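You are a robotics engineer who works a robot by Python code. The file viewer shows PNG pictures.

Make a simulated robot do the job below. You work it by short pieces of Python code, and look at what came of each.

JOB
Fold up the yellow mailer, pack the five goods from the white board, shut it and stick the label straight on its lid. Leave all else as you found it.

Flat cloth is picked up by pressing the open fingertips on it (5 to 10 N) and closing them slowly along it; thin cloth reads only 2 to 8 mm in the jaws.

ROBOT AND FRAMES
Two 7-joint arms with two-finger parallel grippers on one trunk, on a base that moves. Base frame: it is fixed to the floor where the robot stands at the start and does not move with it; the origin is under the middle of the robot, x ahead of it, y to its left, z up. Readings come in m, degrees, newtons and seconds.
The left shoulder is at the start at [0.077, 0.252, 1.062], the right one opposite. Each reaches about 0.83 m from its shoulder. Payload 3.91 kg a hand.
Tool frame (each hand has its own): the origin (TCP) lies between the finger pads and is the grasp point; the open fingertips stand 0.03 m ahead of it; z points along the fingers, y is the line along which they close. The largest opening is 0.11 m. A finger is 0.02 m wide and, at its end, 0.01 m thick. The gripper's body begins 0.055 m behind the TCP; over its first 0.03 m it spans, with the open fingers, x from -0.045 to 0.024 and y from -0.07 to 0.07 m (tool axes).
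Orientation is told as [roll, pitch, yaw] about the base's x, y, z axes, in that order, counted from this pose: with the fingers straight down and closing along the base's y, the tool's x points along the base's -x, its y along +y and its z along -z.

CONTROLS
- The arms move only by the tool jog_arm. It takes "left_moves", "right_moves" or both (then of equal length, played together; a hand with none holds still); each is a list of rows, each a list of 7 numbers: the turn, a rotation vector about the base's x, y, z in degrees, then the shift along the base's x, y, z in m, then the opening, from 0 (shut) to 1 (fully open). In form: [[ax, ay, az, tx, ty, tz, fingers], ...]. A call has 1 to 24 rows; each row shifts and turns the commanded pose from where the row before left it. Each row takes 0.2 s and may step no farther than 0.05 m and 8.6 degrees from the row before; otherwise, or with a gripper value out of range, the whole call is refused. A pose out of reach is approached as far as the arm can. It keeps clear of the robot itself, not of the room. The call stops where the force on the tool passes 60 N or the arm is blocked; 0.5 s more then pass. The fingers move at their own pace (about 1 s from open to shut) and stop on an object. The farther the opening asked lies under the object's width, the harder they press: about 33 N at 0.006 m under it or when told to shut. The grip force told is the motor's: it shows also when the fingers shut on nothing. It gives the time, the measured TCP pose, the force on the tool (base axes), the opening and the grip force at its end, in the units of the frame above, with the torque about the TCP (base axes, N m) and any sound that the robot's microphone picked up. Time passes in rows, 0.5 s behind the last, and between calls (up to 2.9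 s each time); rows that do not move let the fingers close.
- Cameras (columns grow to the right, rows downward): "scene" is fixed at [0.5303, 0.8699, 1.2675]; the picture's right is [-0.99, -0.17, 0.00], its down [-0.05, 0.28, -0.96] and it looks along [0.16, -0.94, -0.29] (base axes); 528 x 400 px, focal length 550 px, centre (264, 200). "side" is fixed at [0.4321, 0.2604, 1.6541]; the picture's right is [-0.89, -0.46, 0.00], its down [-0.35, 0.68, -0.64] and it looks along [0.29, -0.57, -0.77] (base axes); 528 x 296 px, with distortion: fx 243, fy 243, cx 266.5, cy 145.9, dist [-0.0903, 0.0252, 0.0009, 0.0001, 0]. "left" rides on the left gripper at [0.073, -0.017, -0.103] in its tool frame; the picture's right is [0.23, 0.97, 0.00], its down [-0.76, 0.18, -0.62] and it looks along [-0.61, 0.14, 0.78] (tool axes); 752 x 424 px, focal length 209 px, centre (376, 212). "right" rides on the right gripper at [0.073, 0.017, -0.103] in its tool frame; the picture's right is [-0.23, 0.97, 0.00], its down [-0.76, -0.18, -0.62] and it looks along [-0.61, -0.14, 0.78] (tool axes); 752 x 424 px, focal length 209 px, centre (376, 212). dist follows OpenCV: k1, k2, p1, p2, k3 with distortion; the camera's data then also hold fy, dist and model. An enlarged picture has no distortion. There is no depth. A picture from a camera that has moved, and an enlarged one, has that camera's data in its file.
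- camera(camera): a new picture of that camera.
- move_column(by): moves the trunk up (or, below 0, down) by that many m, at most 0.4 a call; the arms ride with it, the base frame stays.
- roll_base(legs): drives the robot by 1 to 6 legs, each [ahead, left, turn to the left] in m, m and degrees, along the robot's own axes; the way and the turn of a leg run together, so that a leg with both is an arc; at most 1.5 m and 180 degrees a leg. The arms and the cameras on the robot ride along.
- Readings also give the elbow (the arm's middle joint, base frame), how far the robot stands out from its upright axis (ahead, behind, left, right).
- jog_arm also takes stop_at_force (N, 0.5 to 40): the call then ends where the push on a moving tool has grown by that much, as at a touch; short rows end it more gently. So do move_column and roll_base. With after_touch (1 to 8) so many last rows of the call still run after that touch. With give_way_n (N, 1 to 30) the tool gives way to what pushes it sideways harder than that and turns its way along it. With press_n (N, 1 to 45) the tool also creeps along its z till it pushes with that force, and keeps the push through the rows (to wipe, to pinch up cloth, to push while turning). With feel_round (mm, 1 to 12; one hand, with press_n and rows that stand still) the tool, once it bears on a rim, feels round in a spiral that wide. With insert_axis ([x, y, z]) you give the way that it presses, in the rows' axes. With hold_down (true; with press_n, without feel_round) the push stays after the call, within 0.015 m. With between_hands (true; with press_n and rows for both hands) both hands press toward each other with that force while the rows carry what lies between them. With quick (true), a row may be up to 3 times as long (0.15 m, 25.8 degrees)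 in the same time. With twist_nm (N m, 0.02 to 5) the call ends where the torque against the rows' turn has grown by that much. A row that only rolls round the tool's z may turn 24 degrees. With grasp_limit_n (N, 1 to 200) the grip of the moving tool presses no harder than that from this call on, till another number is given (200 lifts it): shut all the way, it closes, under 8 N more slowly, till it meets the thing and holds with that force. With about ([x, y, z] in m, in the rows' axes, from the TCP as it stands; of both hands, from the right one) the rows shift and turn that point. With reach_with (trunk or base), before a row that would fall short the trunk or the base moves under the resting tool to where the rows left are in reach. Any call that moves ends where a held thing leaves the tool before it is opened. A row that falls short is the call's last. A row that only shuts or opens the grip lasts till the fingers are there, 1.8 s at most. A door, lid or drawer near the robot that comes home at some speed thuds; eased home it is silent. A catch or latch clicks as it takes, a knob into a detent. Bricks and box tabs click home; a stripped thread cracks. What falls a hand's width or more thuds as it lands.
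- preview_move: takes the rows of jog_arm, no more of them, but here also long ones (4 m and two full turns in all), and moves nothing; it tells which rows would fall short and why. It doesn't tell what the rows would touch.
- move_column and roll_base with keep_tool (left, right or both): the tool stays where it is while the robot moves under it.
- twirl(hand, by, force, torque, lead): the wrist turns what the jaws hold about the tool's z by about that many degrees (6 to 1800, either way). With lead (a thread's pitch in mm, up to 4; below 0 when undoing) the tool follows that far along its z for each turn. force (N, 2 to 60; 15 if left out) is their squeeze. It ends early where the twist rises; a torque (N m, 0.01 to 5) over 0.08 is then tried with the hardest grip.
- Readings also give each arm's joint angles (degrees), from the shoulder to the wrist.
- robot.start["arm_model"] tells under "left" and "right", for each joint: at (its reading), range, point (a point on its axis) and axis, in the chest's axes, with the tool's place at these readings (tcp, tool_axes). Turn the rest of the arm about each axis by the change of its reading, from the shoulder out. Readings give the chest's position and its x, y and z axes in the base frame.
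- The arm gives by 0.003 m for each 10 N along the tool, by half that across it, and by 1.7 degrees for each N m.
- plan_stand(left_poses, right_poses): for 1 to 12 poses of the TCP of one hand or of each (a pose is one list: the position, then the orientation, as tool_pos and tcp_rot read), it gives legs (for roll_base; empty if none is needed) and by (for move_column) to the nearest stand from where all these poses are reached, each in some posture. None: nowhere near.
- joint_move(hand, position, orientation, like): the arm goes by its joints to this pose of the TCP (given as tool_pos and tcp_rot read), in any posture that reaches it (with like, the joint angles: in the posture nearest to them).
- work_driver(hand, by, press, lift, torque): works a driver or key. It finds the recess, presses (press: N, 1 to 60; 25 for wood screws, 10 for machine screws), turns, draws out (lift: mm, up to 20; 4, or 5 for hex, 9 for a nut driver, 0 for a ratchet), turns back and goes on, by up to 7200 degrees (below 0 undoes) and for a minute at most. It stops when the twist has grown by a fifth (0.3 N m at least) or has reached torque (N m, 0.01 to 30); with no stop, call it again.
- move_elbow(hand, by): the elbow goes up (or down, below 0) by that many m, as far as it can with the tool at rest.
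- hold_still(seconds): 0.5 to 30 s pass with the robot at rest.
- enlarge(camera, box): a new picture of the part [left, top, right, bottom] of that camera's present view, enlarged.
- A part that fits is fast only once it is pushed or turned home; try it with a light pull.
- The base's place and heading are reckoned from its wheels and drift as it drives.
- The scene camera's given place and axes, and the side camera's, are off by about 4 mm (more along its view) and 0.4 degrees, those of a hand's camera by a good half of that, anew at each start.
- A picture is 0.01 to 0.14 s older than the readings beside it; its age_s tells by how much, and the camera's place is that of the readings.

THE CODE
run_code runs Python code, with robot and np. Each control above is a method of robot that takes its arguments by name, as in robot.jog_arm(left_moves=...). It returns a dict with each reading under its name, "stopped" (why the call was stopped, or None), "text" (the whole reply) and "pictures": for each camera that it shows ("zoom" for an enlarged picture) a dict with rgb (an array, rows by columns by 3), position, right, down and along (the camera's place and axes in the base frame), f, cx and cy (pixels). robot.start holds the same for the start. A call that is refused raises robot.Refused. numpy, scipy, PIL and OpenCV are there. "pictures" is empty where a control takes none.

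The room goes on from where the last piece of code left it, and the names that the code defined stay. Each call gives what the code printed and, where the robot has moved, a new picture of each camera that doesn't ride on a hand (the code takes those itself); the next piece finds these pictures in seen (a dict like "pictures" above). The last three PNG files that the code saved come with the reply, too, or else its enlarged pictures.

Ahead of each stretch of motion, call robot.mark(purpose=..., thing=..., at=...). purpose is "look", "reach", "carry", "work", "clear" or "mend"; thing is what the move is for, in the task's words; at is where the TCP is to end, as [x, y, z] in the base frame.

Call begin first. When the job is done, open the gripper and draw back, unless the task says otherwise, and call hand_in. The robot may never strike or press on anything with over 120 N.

Request:
begin()

```text
The code runs in /workdir/runs/start0.
t: 0.0
left_tool_pos: [0.433, -0.018, 1.0085]
left_tcp_rot: [0.0, 0.0, 0.2]
left_contact_force: [-0.3, 0.0, 0.4]
left_moment: [0.01, -0.01, 0.0]
left_gripper_width: 0.11
left_finger_force: 0.0
left_joint angles: [132.5, 10.2, -77.9, 97.9, -77.9, 102.2, -89.8]
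left_elbow: [0.4019, 0.285, 1.1265]
right_tool_pos: [0.3808, -0.3193, 1.0363]
right_tcp_rot: [0.0, -0.2, 0.0]
right_contact_force: [-0.9, -0.2, -0.4]
right_moment: [-0.01, 0.01, 0.01]
right_gripper_width: 0.1099
right_finger_force: 0.1
right_joint angles: [19.1, 124.0, 30.2, 124.3, 125.0, -82.3, 44.9]
right_elbow: [0.1478, -0.5173, 1.2507]
trunk travel left (down, up): [-0.325, 0.189]
robot x, y, heading: [-0.0009, 0.0009, 0.1]
stands out: [0.49, 0.311, 0.34, 0.6]
chest position: [0.0602, -0.0003, 1.073]
chest axes: [[0.8457, 0.0, -0.5337], [0.0, 1.0, 0.0], [0.5337, 0.0, 0.8457]]
at 0 s; pictures: scene, side
```

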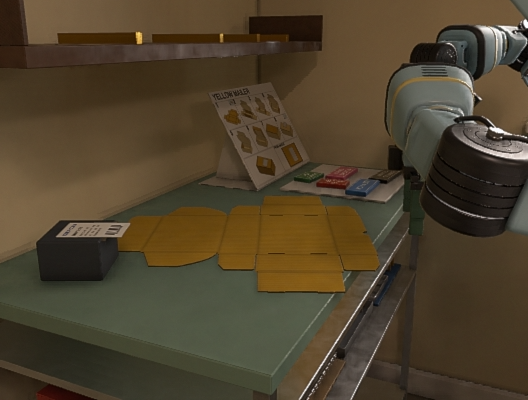

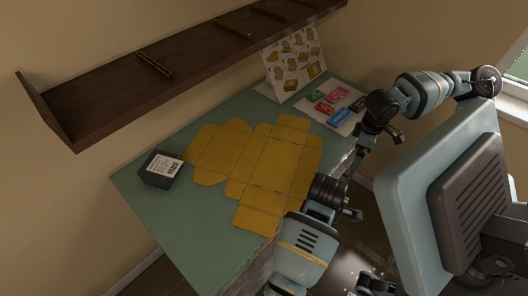

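```python
from PIL import Image
import cv2, json
print({k:v for k,v in robot.start.items() if k not in ('pictures','text')})
def save(p,name,s=1):
    im=Image.fromarray(p['rgb'] if isinstance(p,dict) else p)
    if s!=1: im=im.resize((int(im.width*s),int(im.height*s)),Image.LANCZOS)
    im.save(name)
z=robot.enlarge(camera='scene',box=[195,75,325,195]); print({k:v for k,v in z['pictures']['zoom'].items() if k!='rgb'}, z['pictures']['zoom']['rgb'].shape)
save(z['pictures']['zoom'],'a.png')
l=robot.camera(camera='left'); save(l['pictures']['left'],'b.png',1.5)
r=robot.camera(camera='right'); save(r['pictures']['right'],'c.png',1.5)
```

```text
{'stopped': None, 't': 0.0, 'left_tool_pos': [0.433, -0.018, 1.0085], 'left_tcp_rot': [0.0, 0.0, 0.2], 'left_contact_force': [-0.3, 0.0, 0.4], 'left_moment': [0.01, -0.01, 0.0], 'left_gripper_width': 0.11, 'left_finger_force': 0.0, 'left_joint angles': [132.5, 10.2, -77.9, 97.9, -77.9, 102.2, -89.8], 'left_elbow': [0.4019, 0.285, 1.1265], 'right_tool_pos': [0.3808, -0.3193, 1.0363], 'right_tcp_rot': [0.0, -0.2, 0.0], 'right_contact_force': [-0.9, -0.2, -0.4], 'right_moment': [-0.01, 0.01, 0.01], 'right_gripper_width': 0.1099, 'right_finger_force': 0.1, 'right_joint angles': [19.1, 124.0, 30.2, 124.3, 125.0, -82.3, 44.9], 'right_elbow': [0.1478, -0.5173, 1.2507], 'trunk travel left (down, up)': [-0.325, 0.189], 'robot x, y, heading': [-0.0009, 0.0009, 0.1], 'stands out': [0.49, 0.311, 0.34, 0.6], 'chest position': [0.0602, -0.0003, 1.073], 'chest axes': [[0.8457, 0.0, -0.5337], [0.0, 1.0, 0.0], [0.5337, 0.0, 0.8457]], 'arm_model': {'left': {'at': [132.47, 10.16, -77.88, 97.9, -77.88, 102.17, -89.79], 'range': [[-66.0, 170.0], [-23.0, 147.0], [-147.0, 147.0], [2.0, 144.0], [-164.0, 164.0], [-115.0, 115.0], [-172.0, 172.0]], 'point':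 [[0.02, 0.182, 0.0], [0.02, 0.252, 0.0], [0.0925, 0.2696, 0.0664], [0.2612, 0.2818, 0.2293], [0.2715, 0.187, 0.2676], [0.2476, -0.0172, 0.3047], [0.277, -0.0172, 0.2582]], 'axis': [[0.0, -1.0, 0.0], [-0.6752, 0.0, 0.7377], [-0.7261, -0.1764, -0.6646], [0.6874, -0.2067, -0.6962], [0.1143, 0.9775, -0.1774], [0.8456, -0.002, 0.5339], [-0.5339, 0.0002, 0.8456]], 'slides': [False, False, False, False, False, False, False], 'tcp': [0.349, -0.0172, 0.144], 'tool_axes': [[-0.8456, -0.0017, -0.5339], [-0.0013, 1.0, -0.0011], [0.5339, -0.0002, -0.8456]]}, 'right': {'at': [19.15, 124.03, 30.24, 124.26, 124.99, -82.34, 44.89], 'range': [[-66.0, 170.0], [-23.0, 147.0], [-147.0, 147.0], [2.0, 144.0], [-164.0, 164.0], [-115.0, 115.0], [-172.0, 172.0]], 'point': [[0.02, -0.182, 0.0], [0.02, -0.252, 0.0], [0.0017, -0.3347, 0.0528], [-0.0207, -0.5194, 0.1962], [0.0516, -0.4664, 0.2466], [0.1904, -0.3203, 0.3014], [0.2198, -0.3203, 0.255]], 'axis': [[0.0, -1.0, 0.0], [-0.9447, 0.0, -0.328], [-0.1835, -0.8288, 0.5286], [-0.7106, 0.4834, 0.5112], [0.6647, 0.6995, 0.2625], [0.5965, -0.7084, 0.3774], [0.5345, -0.0002, -0.8452]], 'slides': [False, False, False, False, False, False, False], 'tcp': [0.292, -0.3203, 0.1409], 'tool_axes': [[-0.8452, -0.0001, -0.5345], [0.0001, 1.0, -0.0002], [0.5345, -0.0002, -0.8452]]}}}
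{'position': array([0.5303, 0.8699, 1.2675]), 'right': array([-0.9855, -0.1696,  0.    ]), 'down': array([-0.0484,  0.2812, -0.9584]), 'along': array([ 0.1626, -0.9445, -0.2853]), 'f': 1831.7, 'cx': 277.3, 'cy': 416.7, 'age_s': 0.119} (400, 528, 3)
at 0 s; pictures: a.png, b.png, c.png
```

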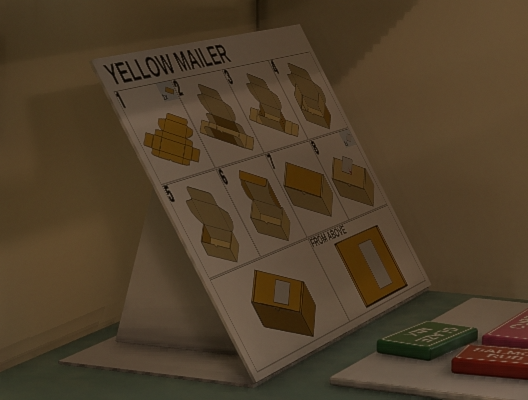

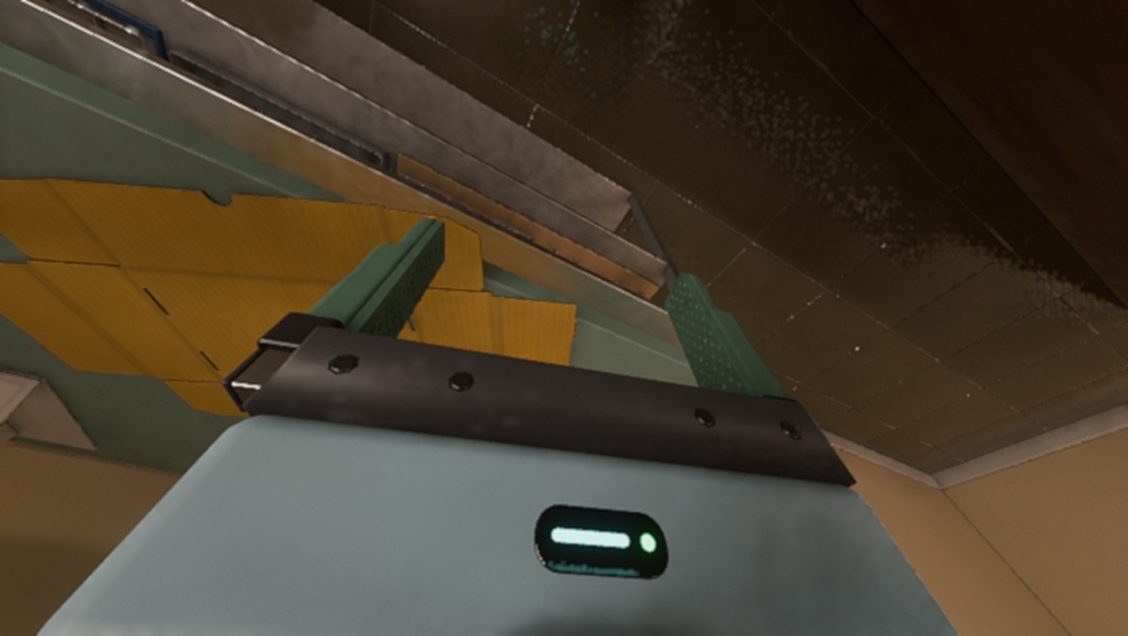

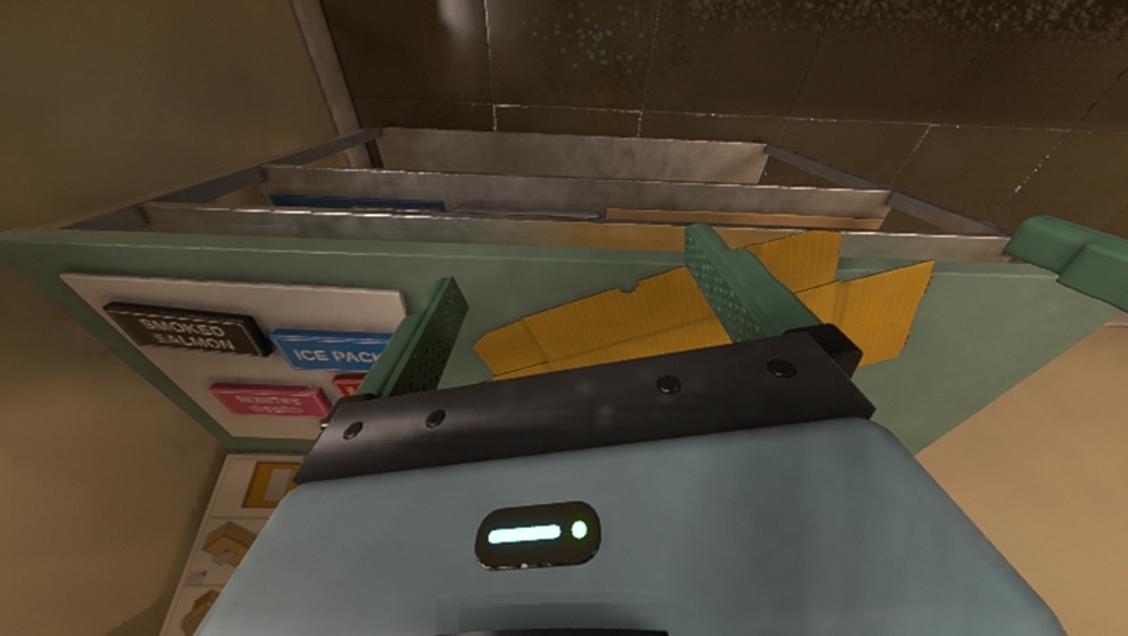

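```python
def zoom(cam,box,name=None,s=2,gain=1.0):
    z=robot.enlarge(camera=cam,box=box)['pictures']['zoom']
    if name:
        im=np.clip(z['rgb'].astype(float)*gain,0,255).astype(np.uint8)
        save(im,name,s)
    return z
z1=zoom('scene',[212,85,292,145],'a.png',2.5,1.8)
z2=zoom('scene',[228,122,308,182],'b.png',2.5,1.8)
z3=zoom('side',[252,20,342,110],'c.png',3,1.5)
```

```text
at 0 s; pictures: a.png, b.png, c.png
```

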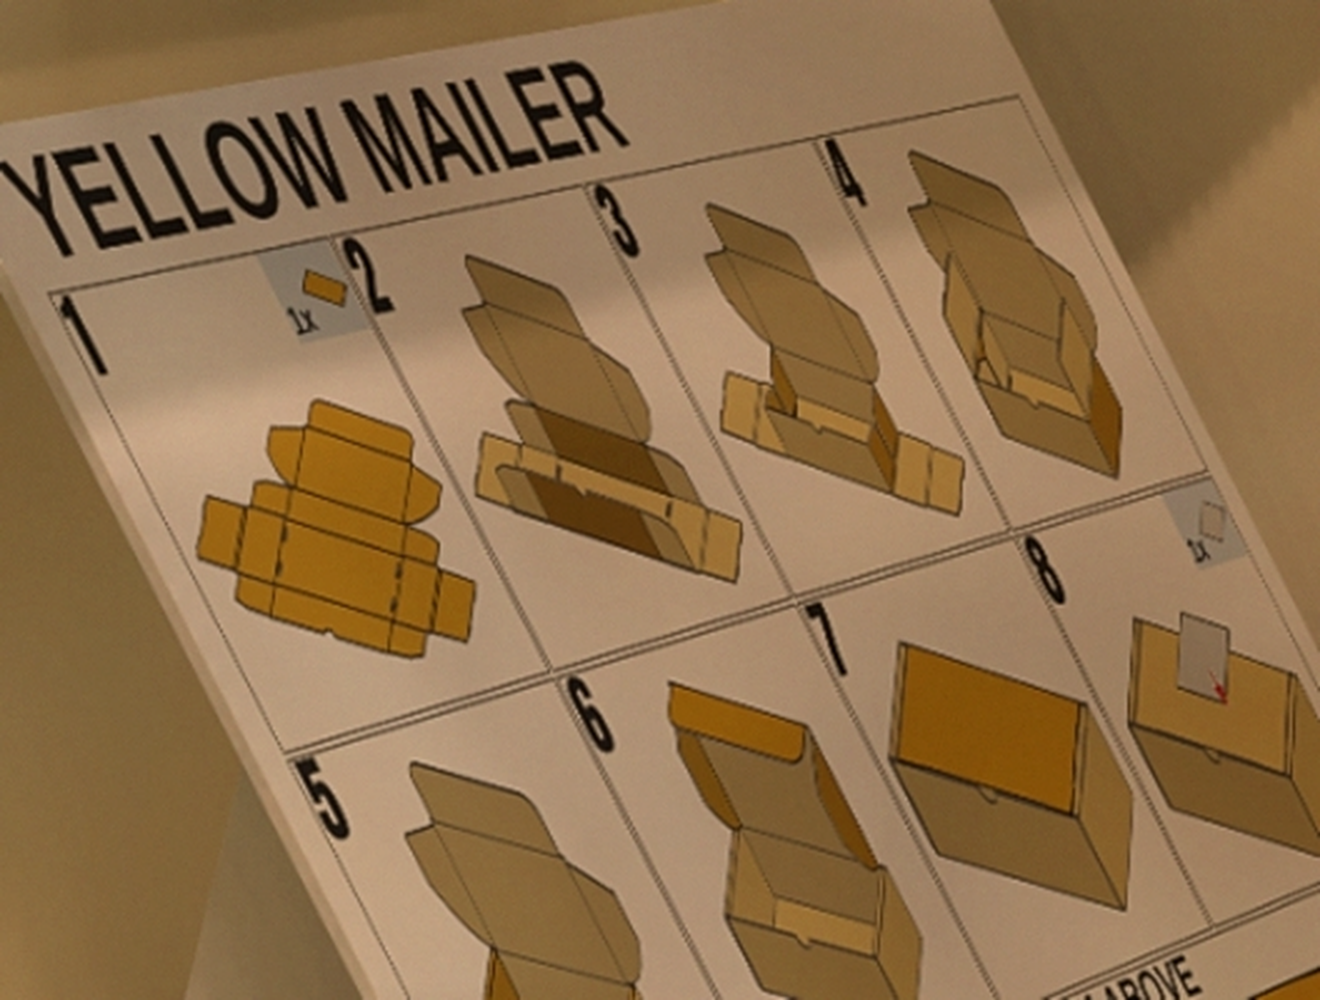

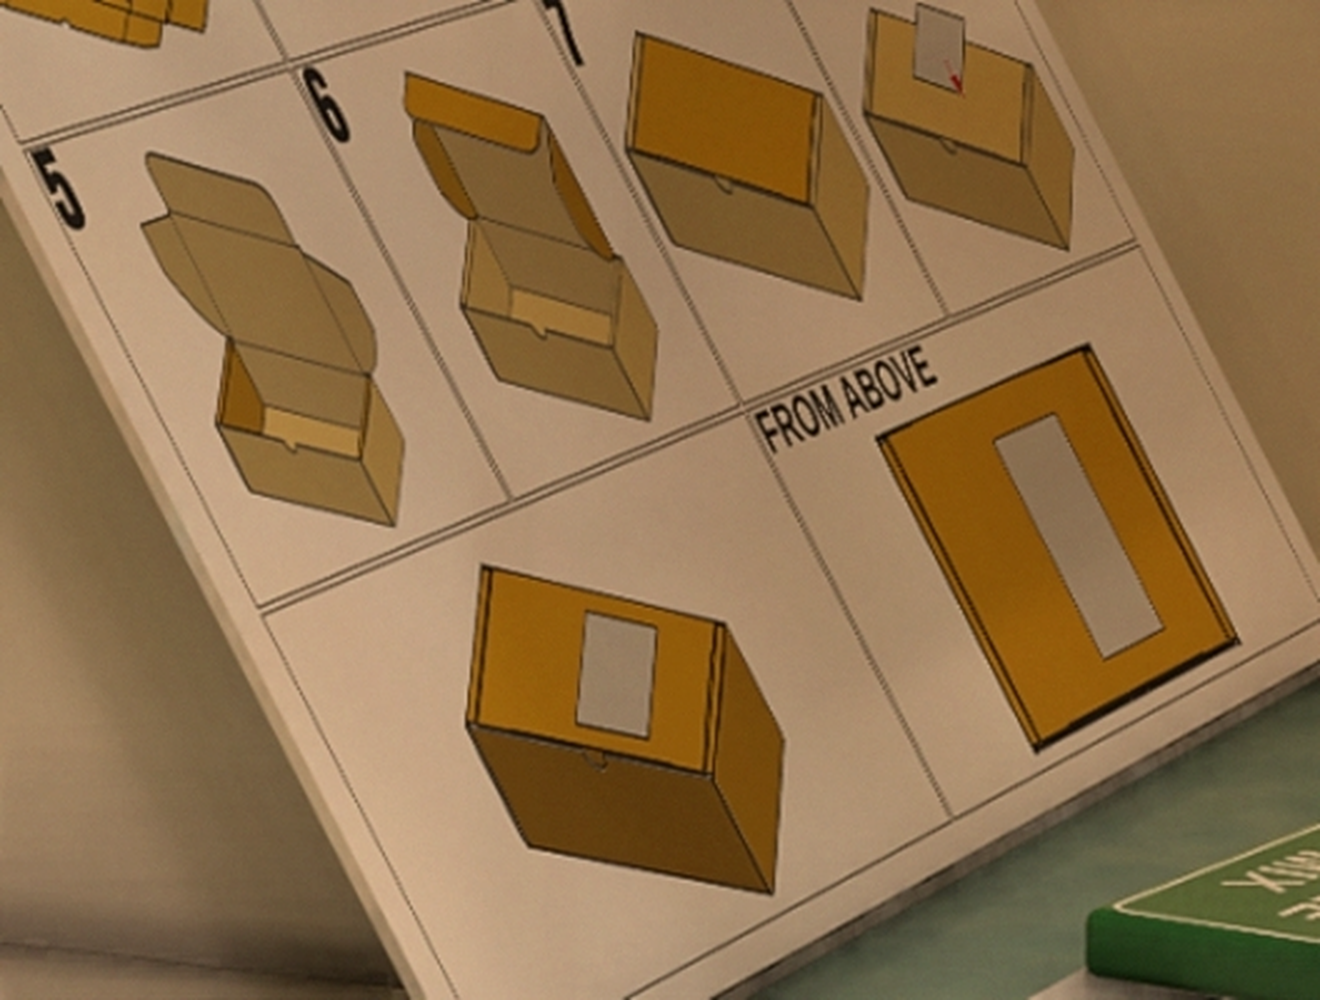

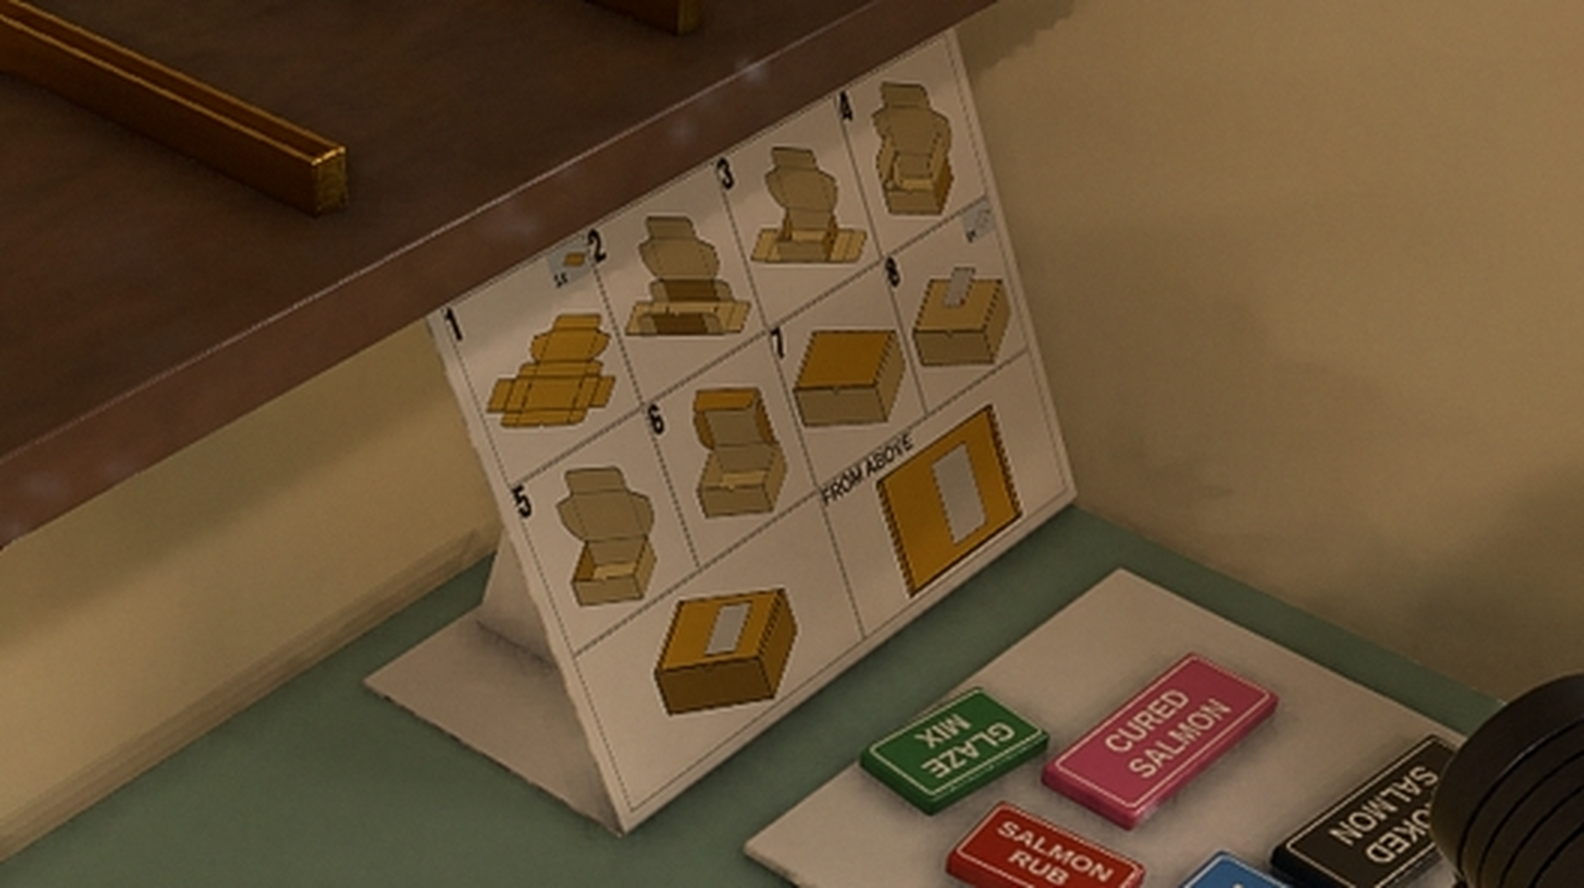

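```python
zs=zoom('side',[170,100,340,245],'a.png',3,1.5)
zc=zoom('scene',[110,175,390,305],'b.png',3,1.8)
zl=zoom('side',[130,140,200,200],'c.png',2.5,1.5)
for z in (zs,zc,zl): print(z['rgb'].shape,{k:v for k,v in z.items() if k!='rgb'})
```

```text
(296, 528, 3) {'position': array([0.4321, 0.2604, 1.6541]), 'right': array([-0.8882, -0.4595,  0.    ]), 'down': array([-0.3542,  0.6846, -0.6371]), 'along': array([ 0.2928, -0.5658, -0.7708]), 'f': 484.5, 'cx': 287.9, 'cy': 93.1, 'age_s': 0.128}
(400, 528, 3) {'position': array([0.5303, 0.8699, 1.2675]), 'right': array([-0.9855, -0.1696,  0.    ]), 'down': array([-0.0484,  0.2812, -0.9584]), 'along': array([ 0.1626, -0.9445, -0.2853]), 'f': 1036.2, 'cx': 290.4, 'cy': 124.6, 'age_s': 0.119}
(296, 528, 3) {'position': array([0.4321, 0.2604, 1.6541]), 'right': array([-0.8882, -0.4595,  0.    ]), 'down': array([-0.3542,  0.6846, -0.6371]), 'along': array([ 0.2928, -0.5658, -0.7708]), 'f': 1162.9, 'cx': 761.2, 'cy': 29.3, 'age_s': 0.128}
at 0 s; pictures: a.png, b.png, c.png
```

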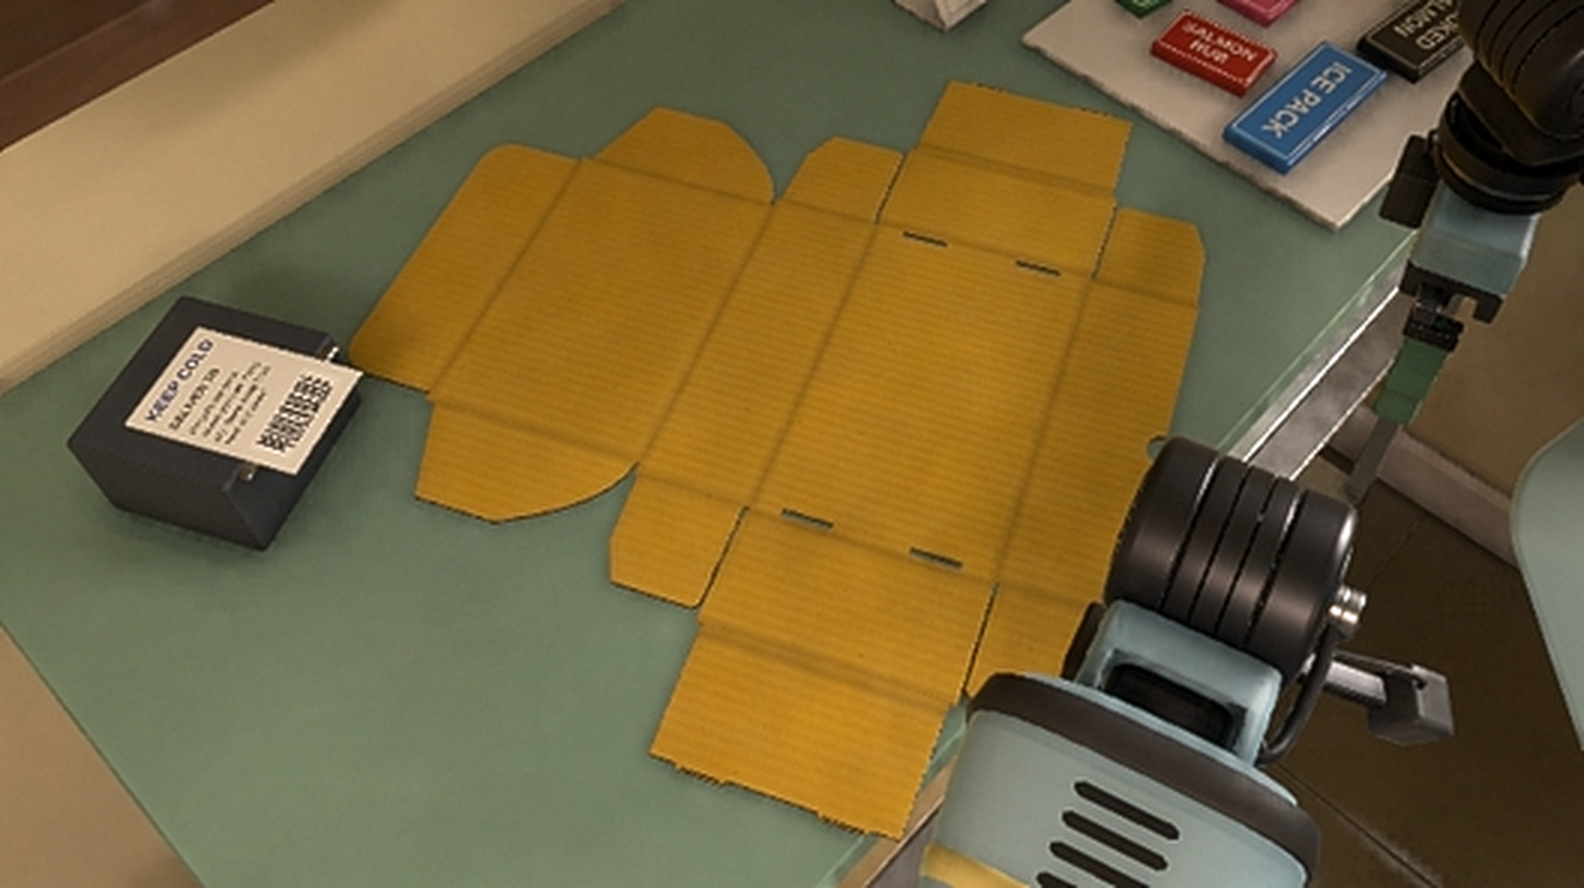

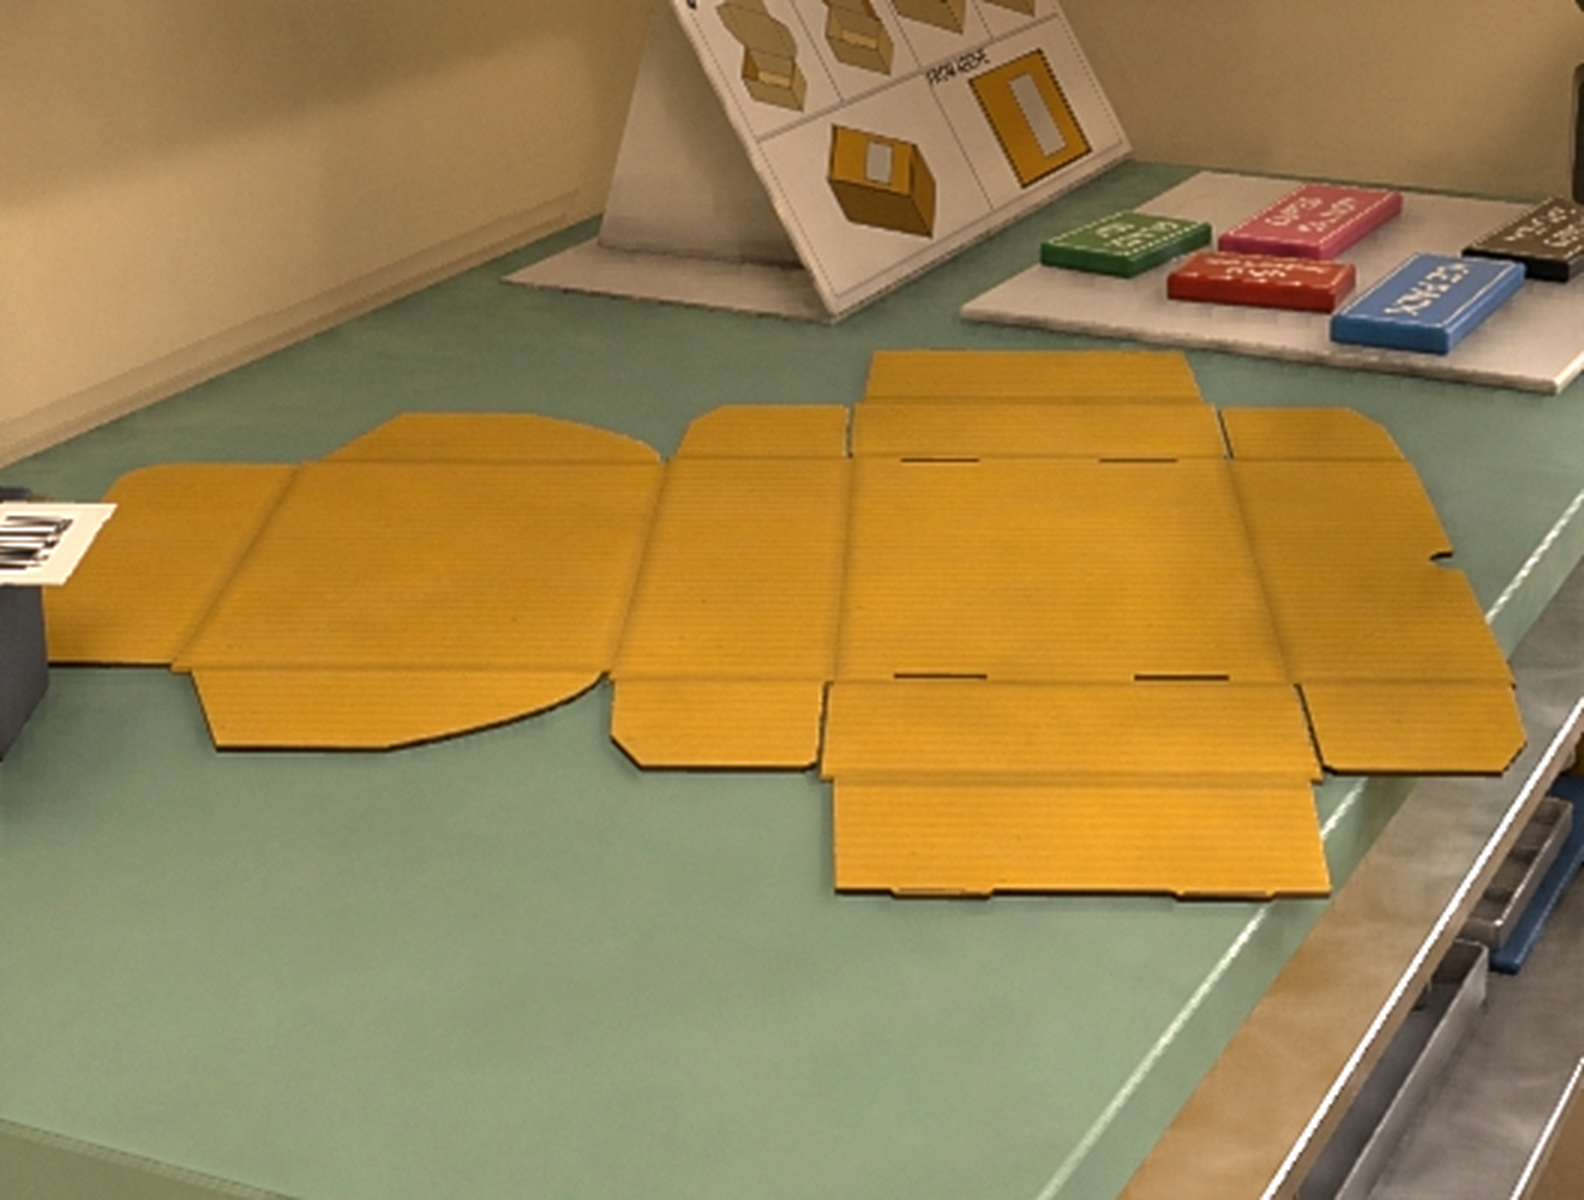

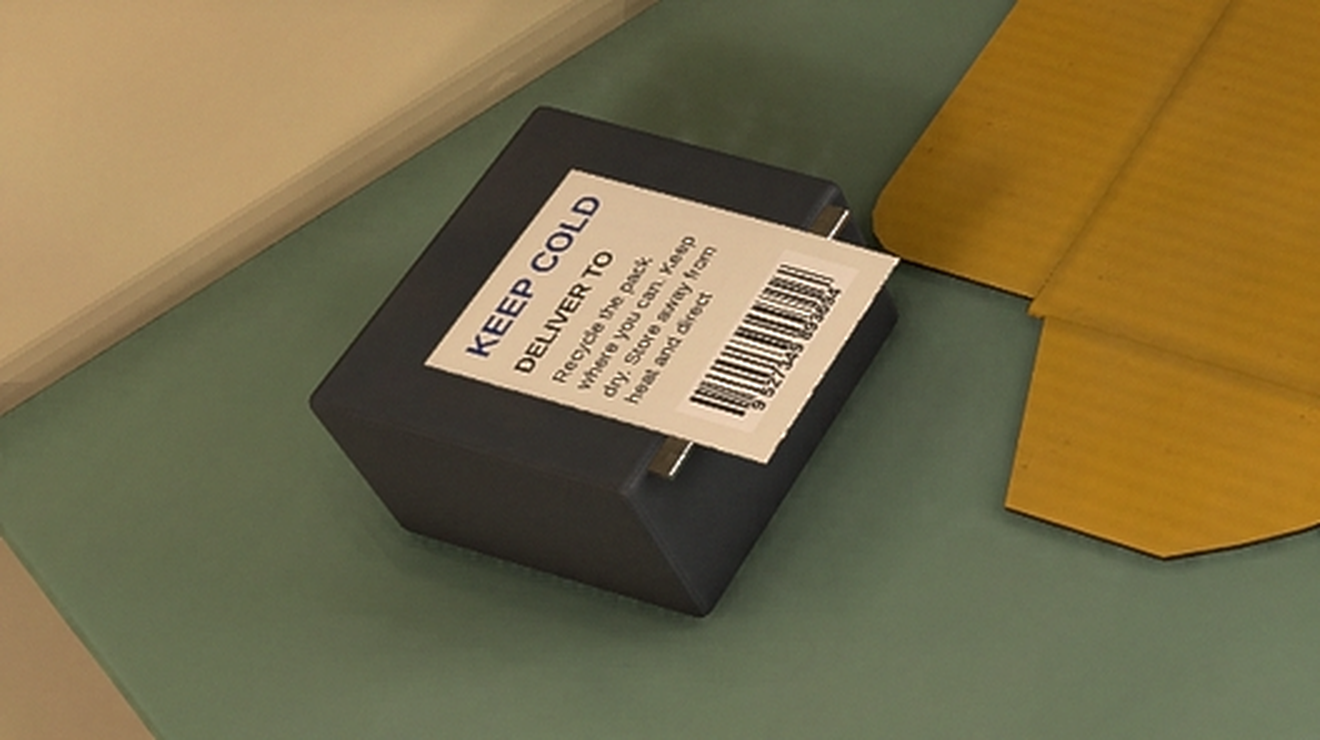

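```python
def ray(p,u,v,s=1):
    u=(u+0.5)/s-0.5; v=(v+0.5)/s-0.5
    d=np.array(p['along'])+np.array(p['right'])*(u-p['cx'])/p['f']+np.array(p['down'])*(v-p['cy'])/p['f']
    return np.array(p['position']),d/np.linalg.norm(d)
def tri(*rays):
    A=np.zeros((3,3));b=np.zeros(3)
    for o,d in rays:
        M=np.eye(3)-np.outer(d,d);A+=M;b+=M@o
    x=np.linalg.solve(A,b)
    return x,[np.linalg.norm(np.cross(x-o,d)) for o,d in rays]
def onz(p,u,v,z,s=1):
    o,d=ray(p,u,v,s); return o+d*(z-o[2])/d[2]
def proj(p,X):
    X=np.asarray(X)-np.array(p['position'])
    z=X@np.array(p['along'])
    return np.stack([p['cx']+p['f']*(X@np.array(p['right']))/z,p['cy']+p['f']*(X@np.array(p['down']))/z],-1)
np.set_printoptions(precision=4,suppress=True,linewidth=160)
pairs={'Linner back corner':((651,753),(836,888)),'Linner front corner':((900,838),(1330,890)),'Rinner back':((950,82),(875,351)),'Rinner front':((1131,122),(1184,352)),
'L slot back-back':((783,511),(895,675)),'L slot front-front':((961,566),(1228,677)),'R slot bb':((904,233),(902,460)),'R slot ff':((1060,274),(1176,461)),
'lidwing L corner':((416,495),(217,746)),'lidwing L mid':((496,520),(388,746)),'lidwing R':((659,108),(402,413)),'board corner':((1023,40),(962,310)),'board corner2':((1338,224),(1555,383)),'label corner':((362,373),(117,505)),'label corner 2':((297,473),(64,583))}
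for k,(a,b) in pairs.items():
    print(k,*tri(ray(zs,*a,3),ray(zc,*b,3)))
```

```text
Linner back corner [0.6846 0.0349 0.8541] [np.float64(0.00042591645214333024), np.float64(0.00042591645214317905)]
Linner front corner [0.5388 0.013  0.8551] [np.float64(0.00023451790081239061), np.float64(0.000234517900812434)]
Rinner back [ 0.7718 -0.5445  0.852 ] [np.float64(0.0006859323983259585), np.float64(0.0006859323983259998)]
Rinner front [ 0.6255 -0.5682  0.8521] [np.float64(0.0005194536060424186), np.float64(0.0005194536060427983)]
L slot back-back [ 0.6951 -0.1354  0.8539] [np.float64(9.994569459021674e-05), np.float64(9.994569459004827e-05)]
L slot front-front [ 0.5791 -0.1516  0.8546] [np.float64(0.00038364134481967346), np.float64(0.00038364134481940826)]
R slot bb [ 0.7324 -0.3821  0.8517] [np.float64(0.0004388954399634869), np.float64(0.0004388954399634912)]
R slot ff [ 0.6157 -0.3978  0.8525] [np.float64(0.0009687655726147595), np.float64(0.000968765572614921)]
lidwing L corner [ 0.9089 -0.0388  0.8525] [np.float64(0.00014420639448770384), np.float64(0.00014420639448775244)]
lidwing L mid [ 0.8523 -0.0472  0.8531] [np.float64(0.00021359379678684068), np.float64(0.00021359379678673144)]
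lidwing R [ 0.965  -0.4119  0.8511] [np.float64(0.0009337557398341221), np.float64(0.0009337557398338306)]
board corner [ 0.7394 -0.616   0.8544] [np.float64(0.0012047785387028444), np.float64(0.0012047785387029888)]
board corner2 [ 0.4518 -0.534   0.8554] [np.float64(0.0012155737950242723), np.float64(0.0012155737950243297)]
label corner [ 0.95   -0.0655  0.9261] [np.float64(8.21426905218436e-05), np.float64(8.214269052163465e-05)]
label corner 2 [0.9364 0.0089 0.9262] [np.float64(0.00017055333649614076), np.float64(0.00017055333649583238)]
at 0 s; pictures: none, as the robot has not moved
```

```python
from PIL import ImageDraw
def ortho(p,z,xr,yr,res=0.0005,gain=1.5,grid=0.05,T=None):
    # picture: up=+x, left=+y ; T optional (origin, yaw) local frame
    xs=np.arange(xr[1],xr[0],-res); ys=np.arange(yr[1],yr[0],-res)
    Y,X=np.meshgrid(ys,xs)
    if T is not None:
        o,a=T; c,s=np.cos(np.radians(a)),np.sin(np.radians(a))
        Xw=o[0]+c*X-s*Y; Yw=o[1]+s*X+c*Y
    else: Xw,Yw=X,Y
    P=np.stack([Xw,Yw,np.full_like(X,z)],-1)
    uv=proj(p,P).astype(np.float32)
    im=cv2.remap(p['rgb'],uv[...,0],uv[...,1],cv2.INTER_CUBIC)
    im=Image.fromarray(np.clip(im.astype(float)*gain,0,255).astype(np.uint8))
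    d=ImageDraw.Draw(im,'RGBA')
    if grid:
        for x in np.arange(np.ceil(xr[0]/grid)*grid,xr[1],grid):
            v=(xr[1]-x)/res; d.line([(0,v),(im.width,v)],fill=(255,255,255,70)); d.text((2,v),'%.3f'%x,fill=(255,255,255,255))
        for y in np.arange(np.ceil(yr[0]/grid)*grid,yr[1],grid):
            u=(yr[1]-y)/res; d.line([(u,0),(u,im.height)],fill=(255,255,255,70)); d.text((u,2),'%.3f'%y,fill=(255,255,255,255))
    return im
zw=zoom('side',[100,40,400,290])
ortho(zw,0.853,(0.35,1.25),(-1.0,0.45),res=0.001,grid=0.1).save('a.png')
ortho(zs,0.853,(0.45,1.05),(-0.62,0.1),res=0.0005).save('b.png')
ortho(zc,0.853,(0.45,1.05),(-0.62,0.1),res=0.0005).save('c.png')
```

```text
at 0 s; pictures: a.png, b.png, c.png
```

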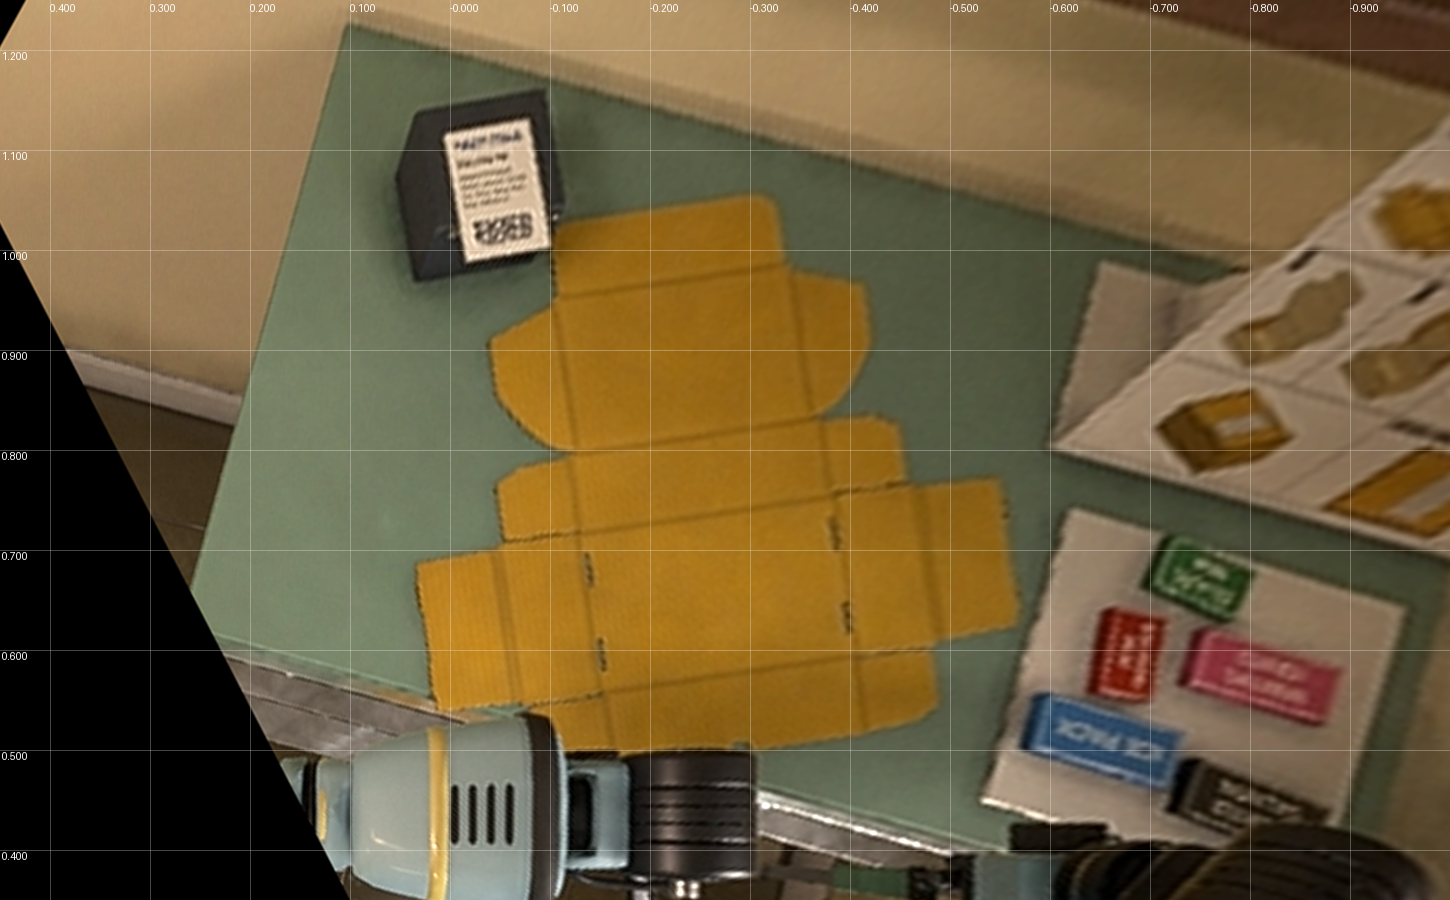

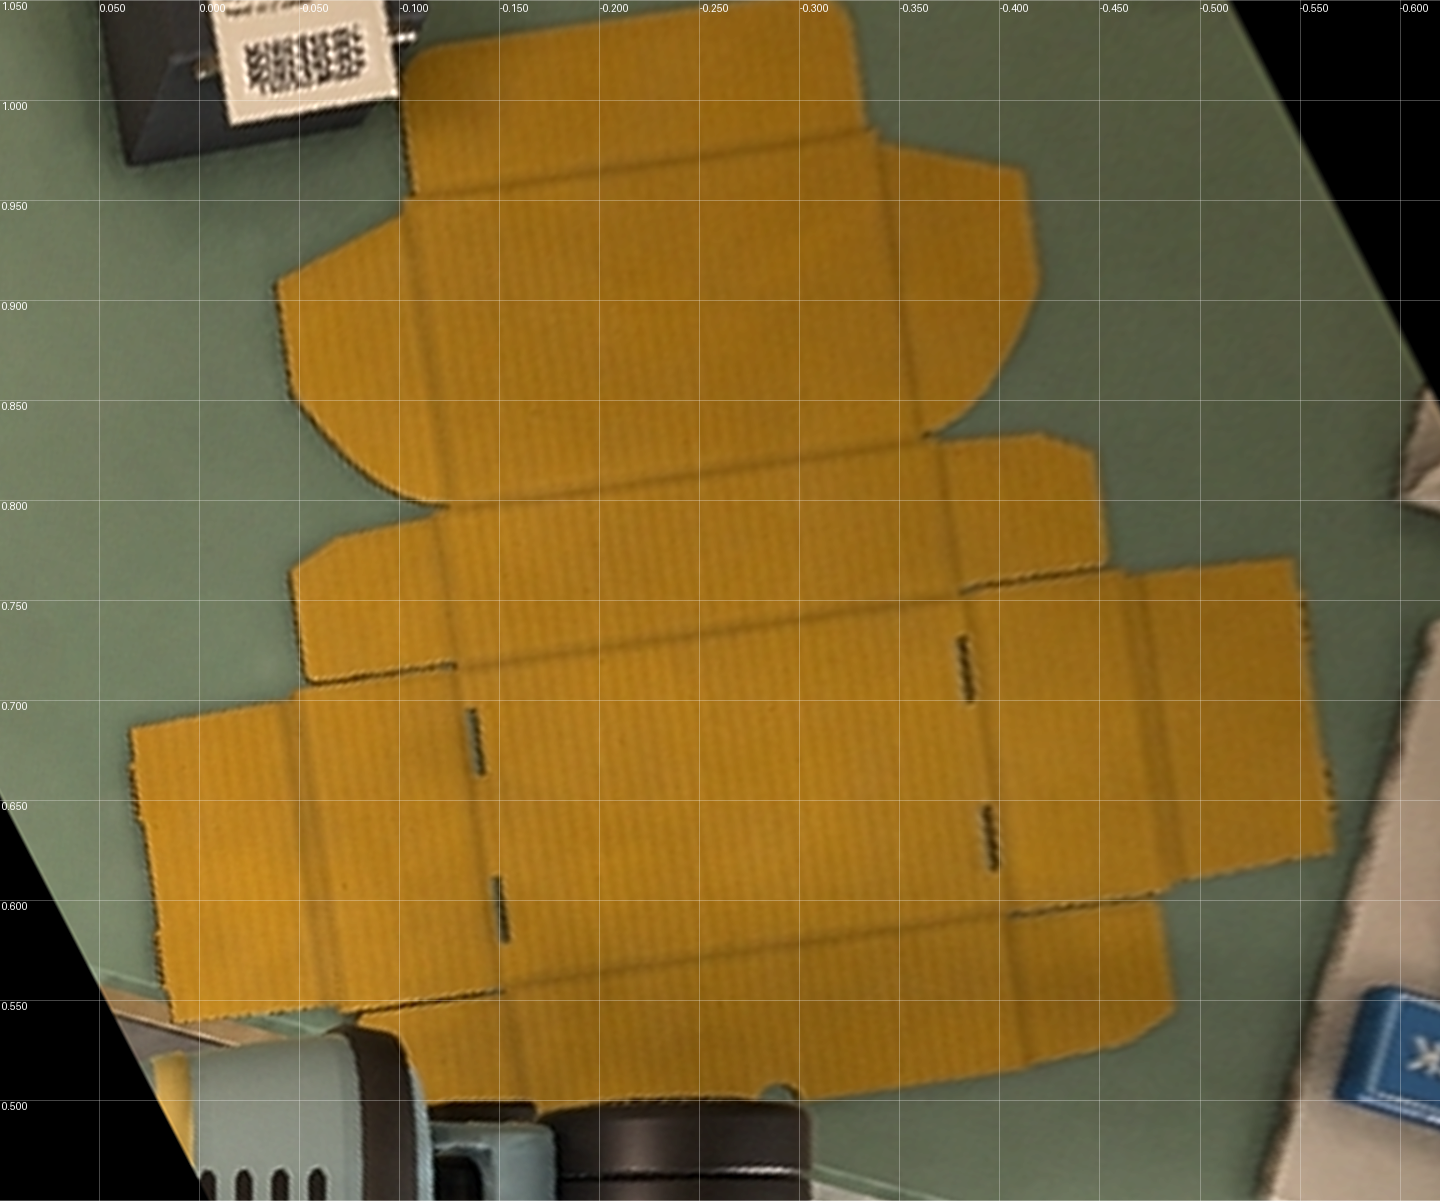

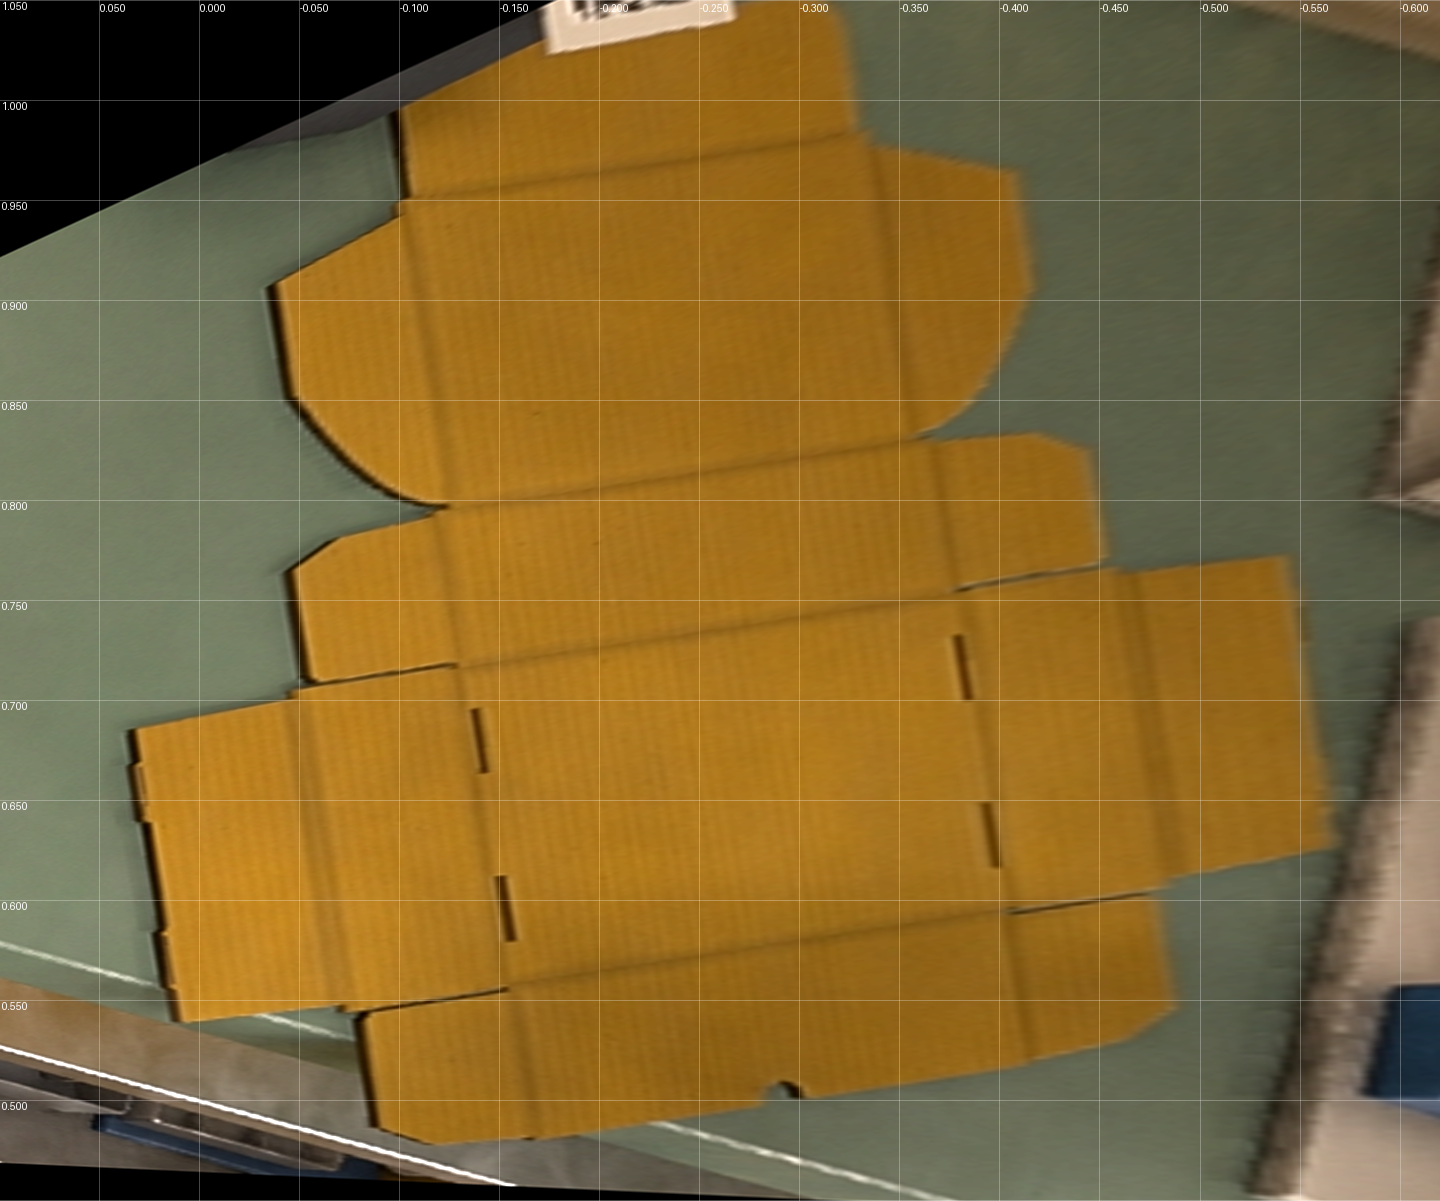

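```python
T0=((0.6545,-0.2665),8.5)
zs1=zoom('side',[205,165,325,245]); zs2=zoom('side',[225,105,335,180]); zs3=zoom('side',[175,110,275,195])
ortho(zs1,0.853,(-0.18,0.18),(0.0,0.32),res=0.0003,grid=0.02,T=T0).save('a.png')
ortho(zs2,0.853,(-0.18,0.18),(-0.32,0.0),res=0.0003,grid=0.02,T=T0).save('b.png')
ortho(zs3,0.853,(0.08,0.42),(-0.22,0.22),res=0.0003,grid=0.02,T=T0).save('c.png')
```

```text
at 0 s; pictures: a.png, b.png, c.png
```

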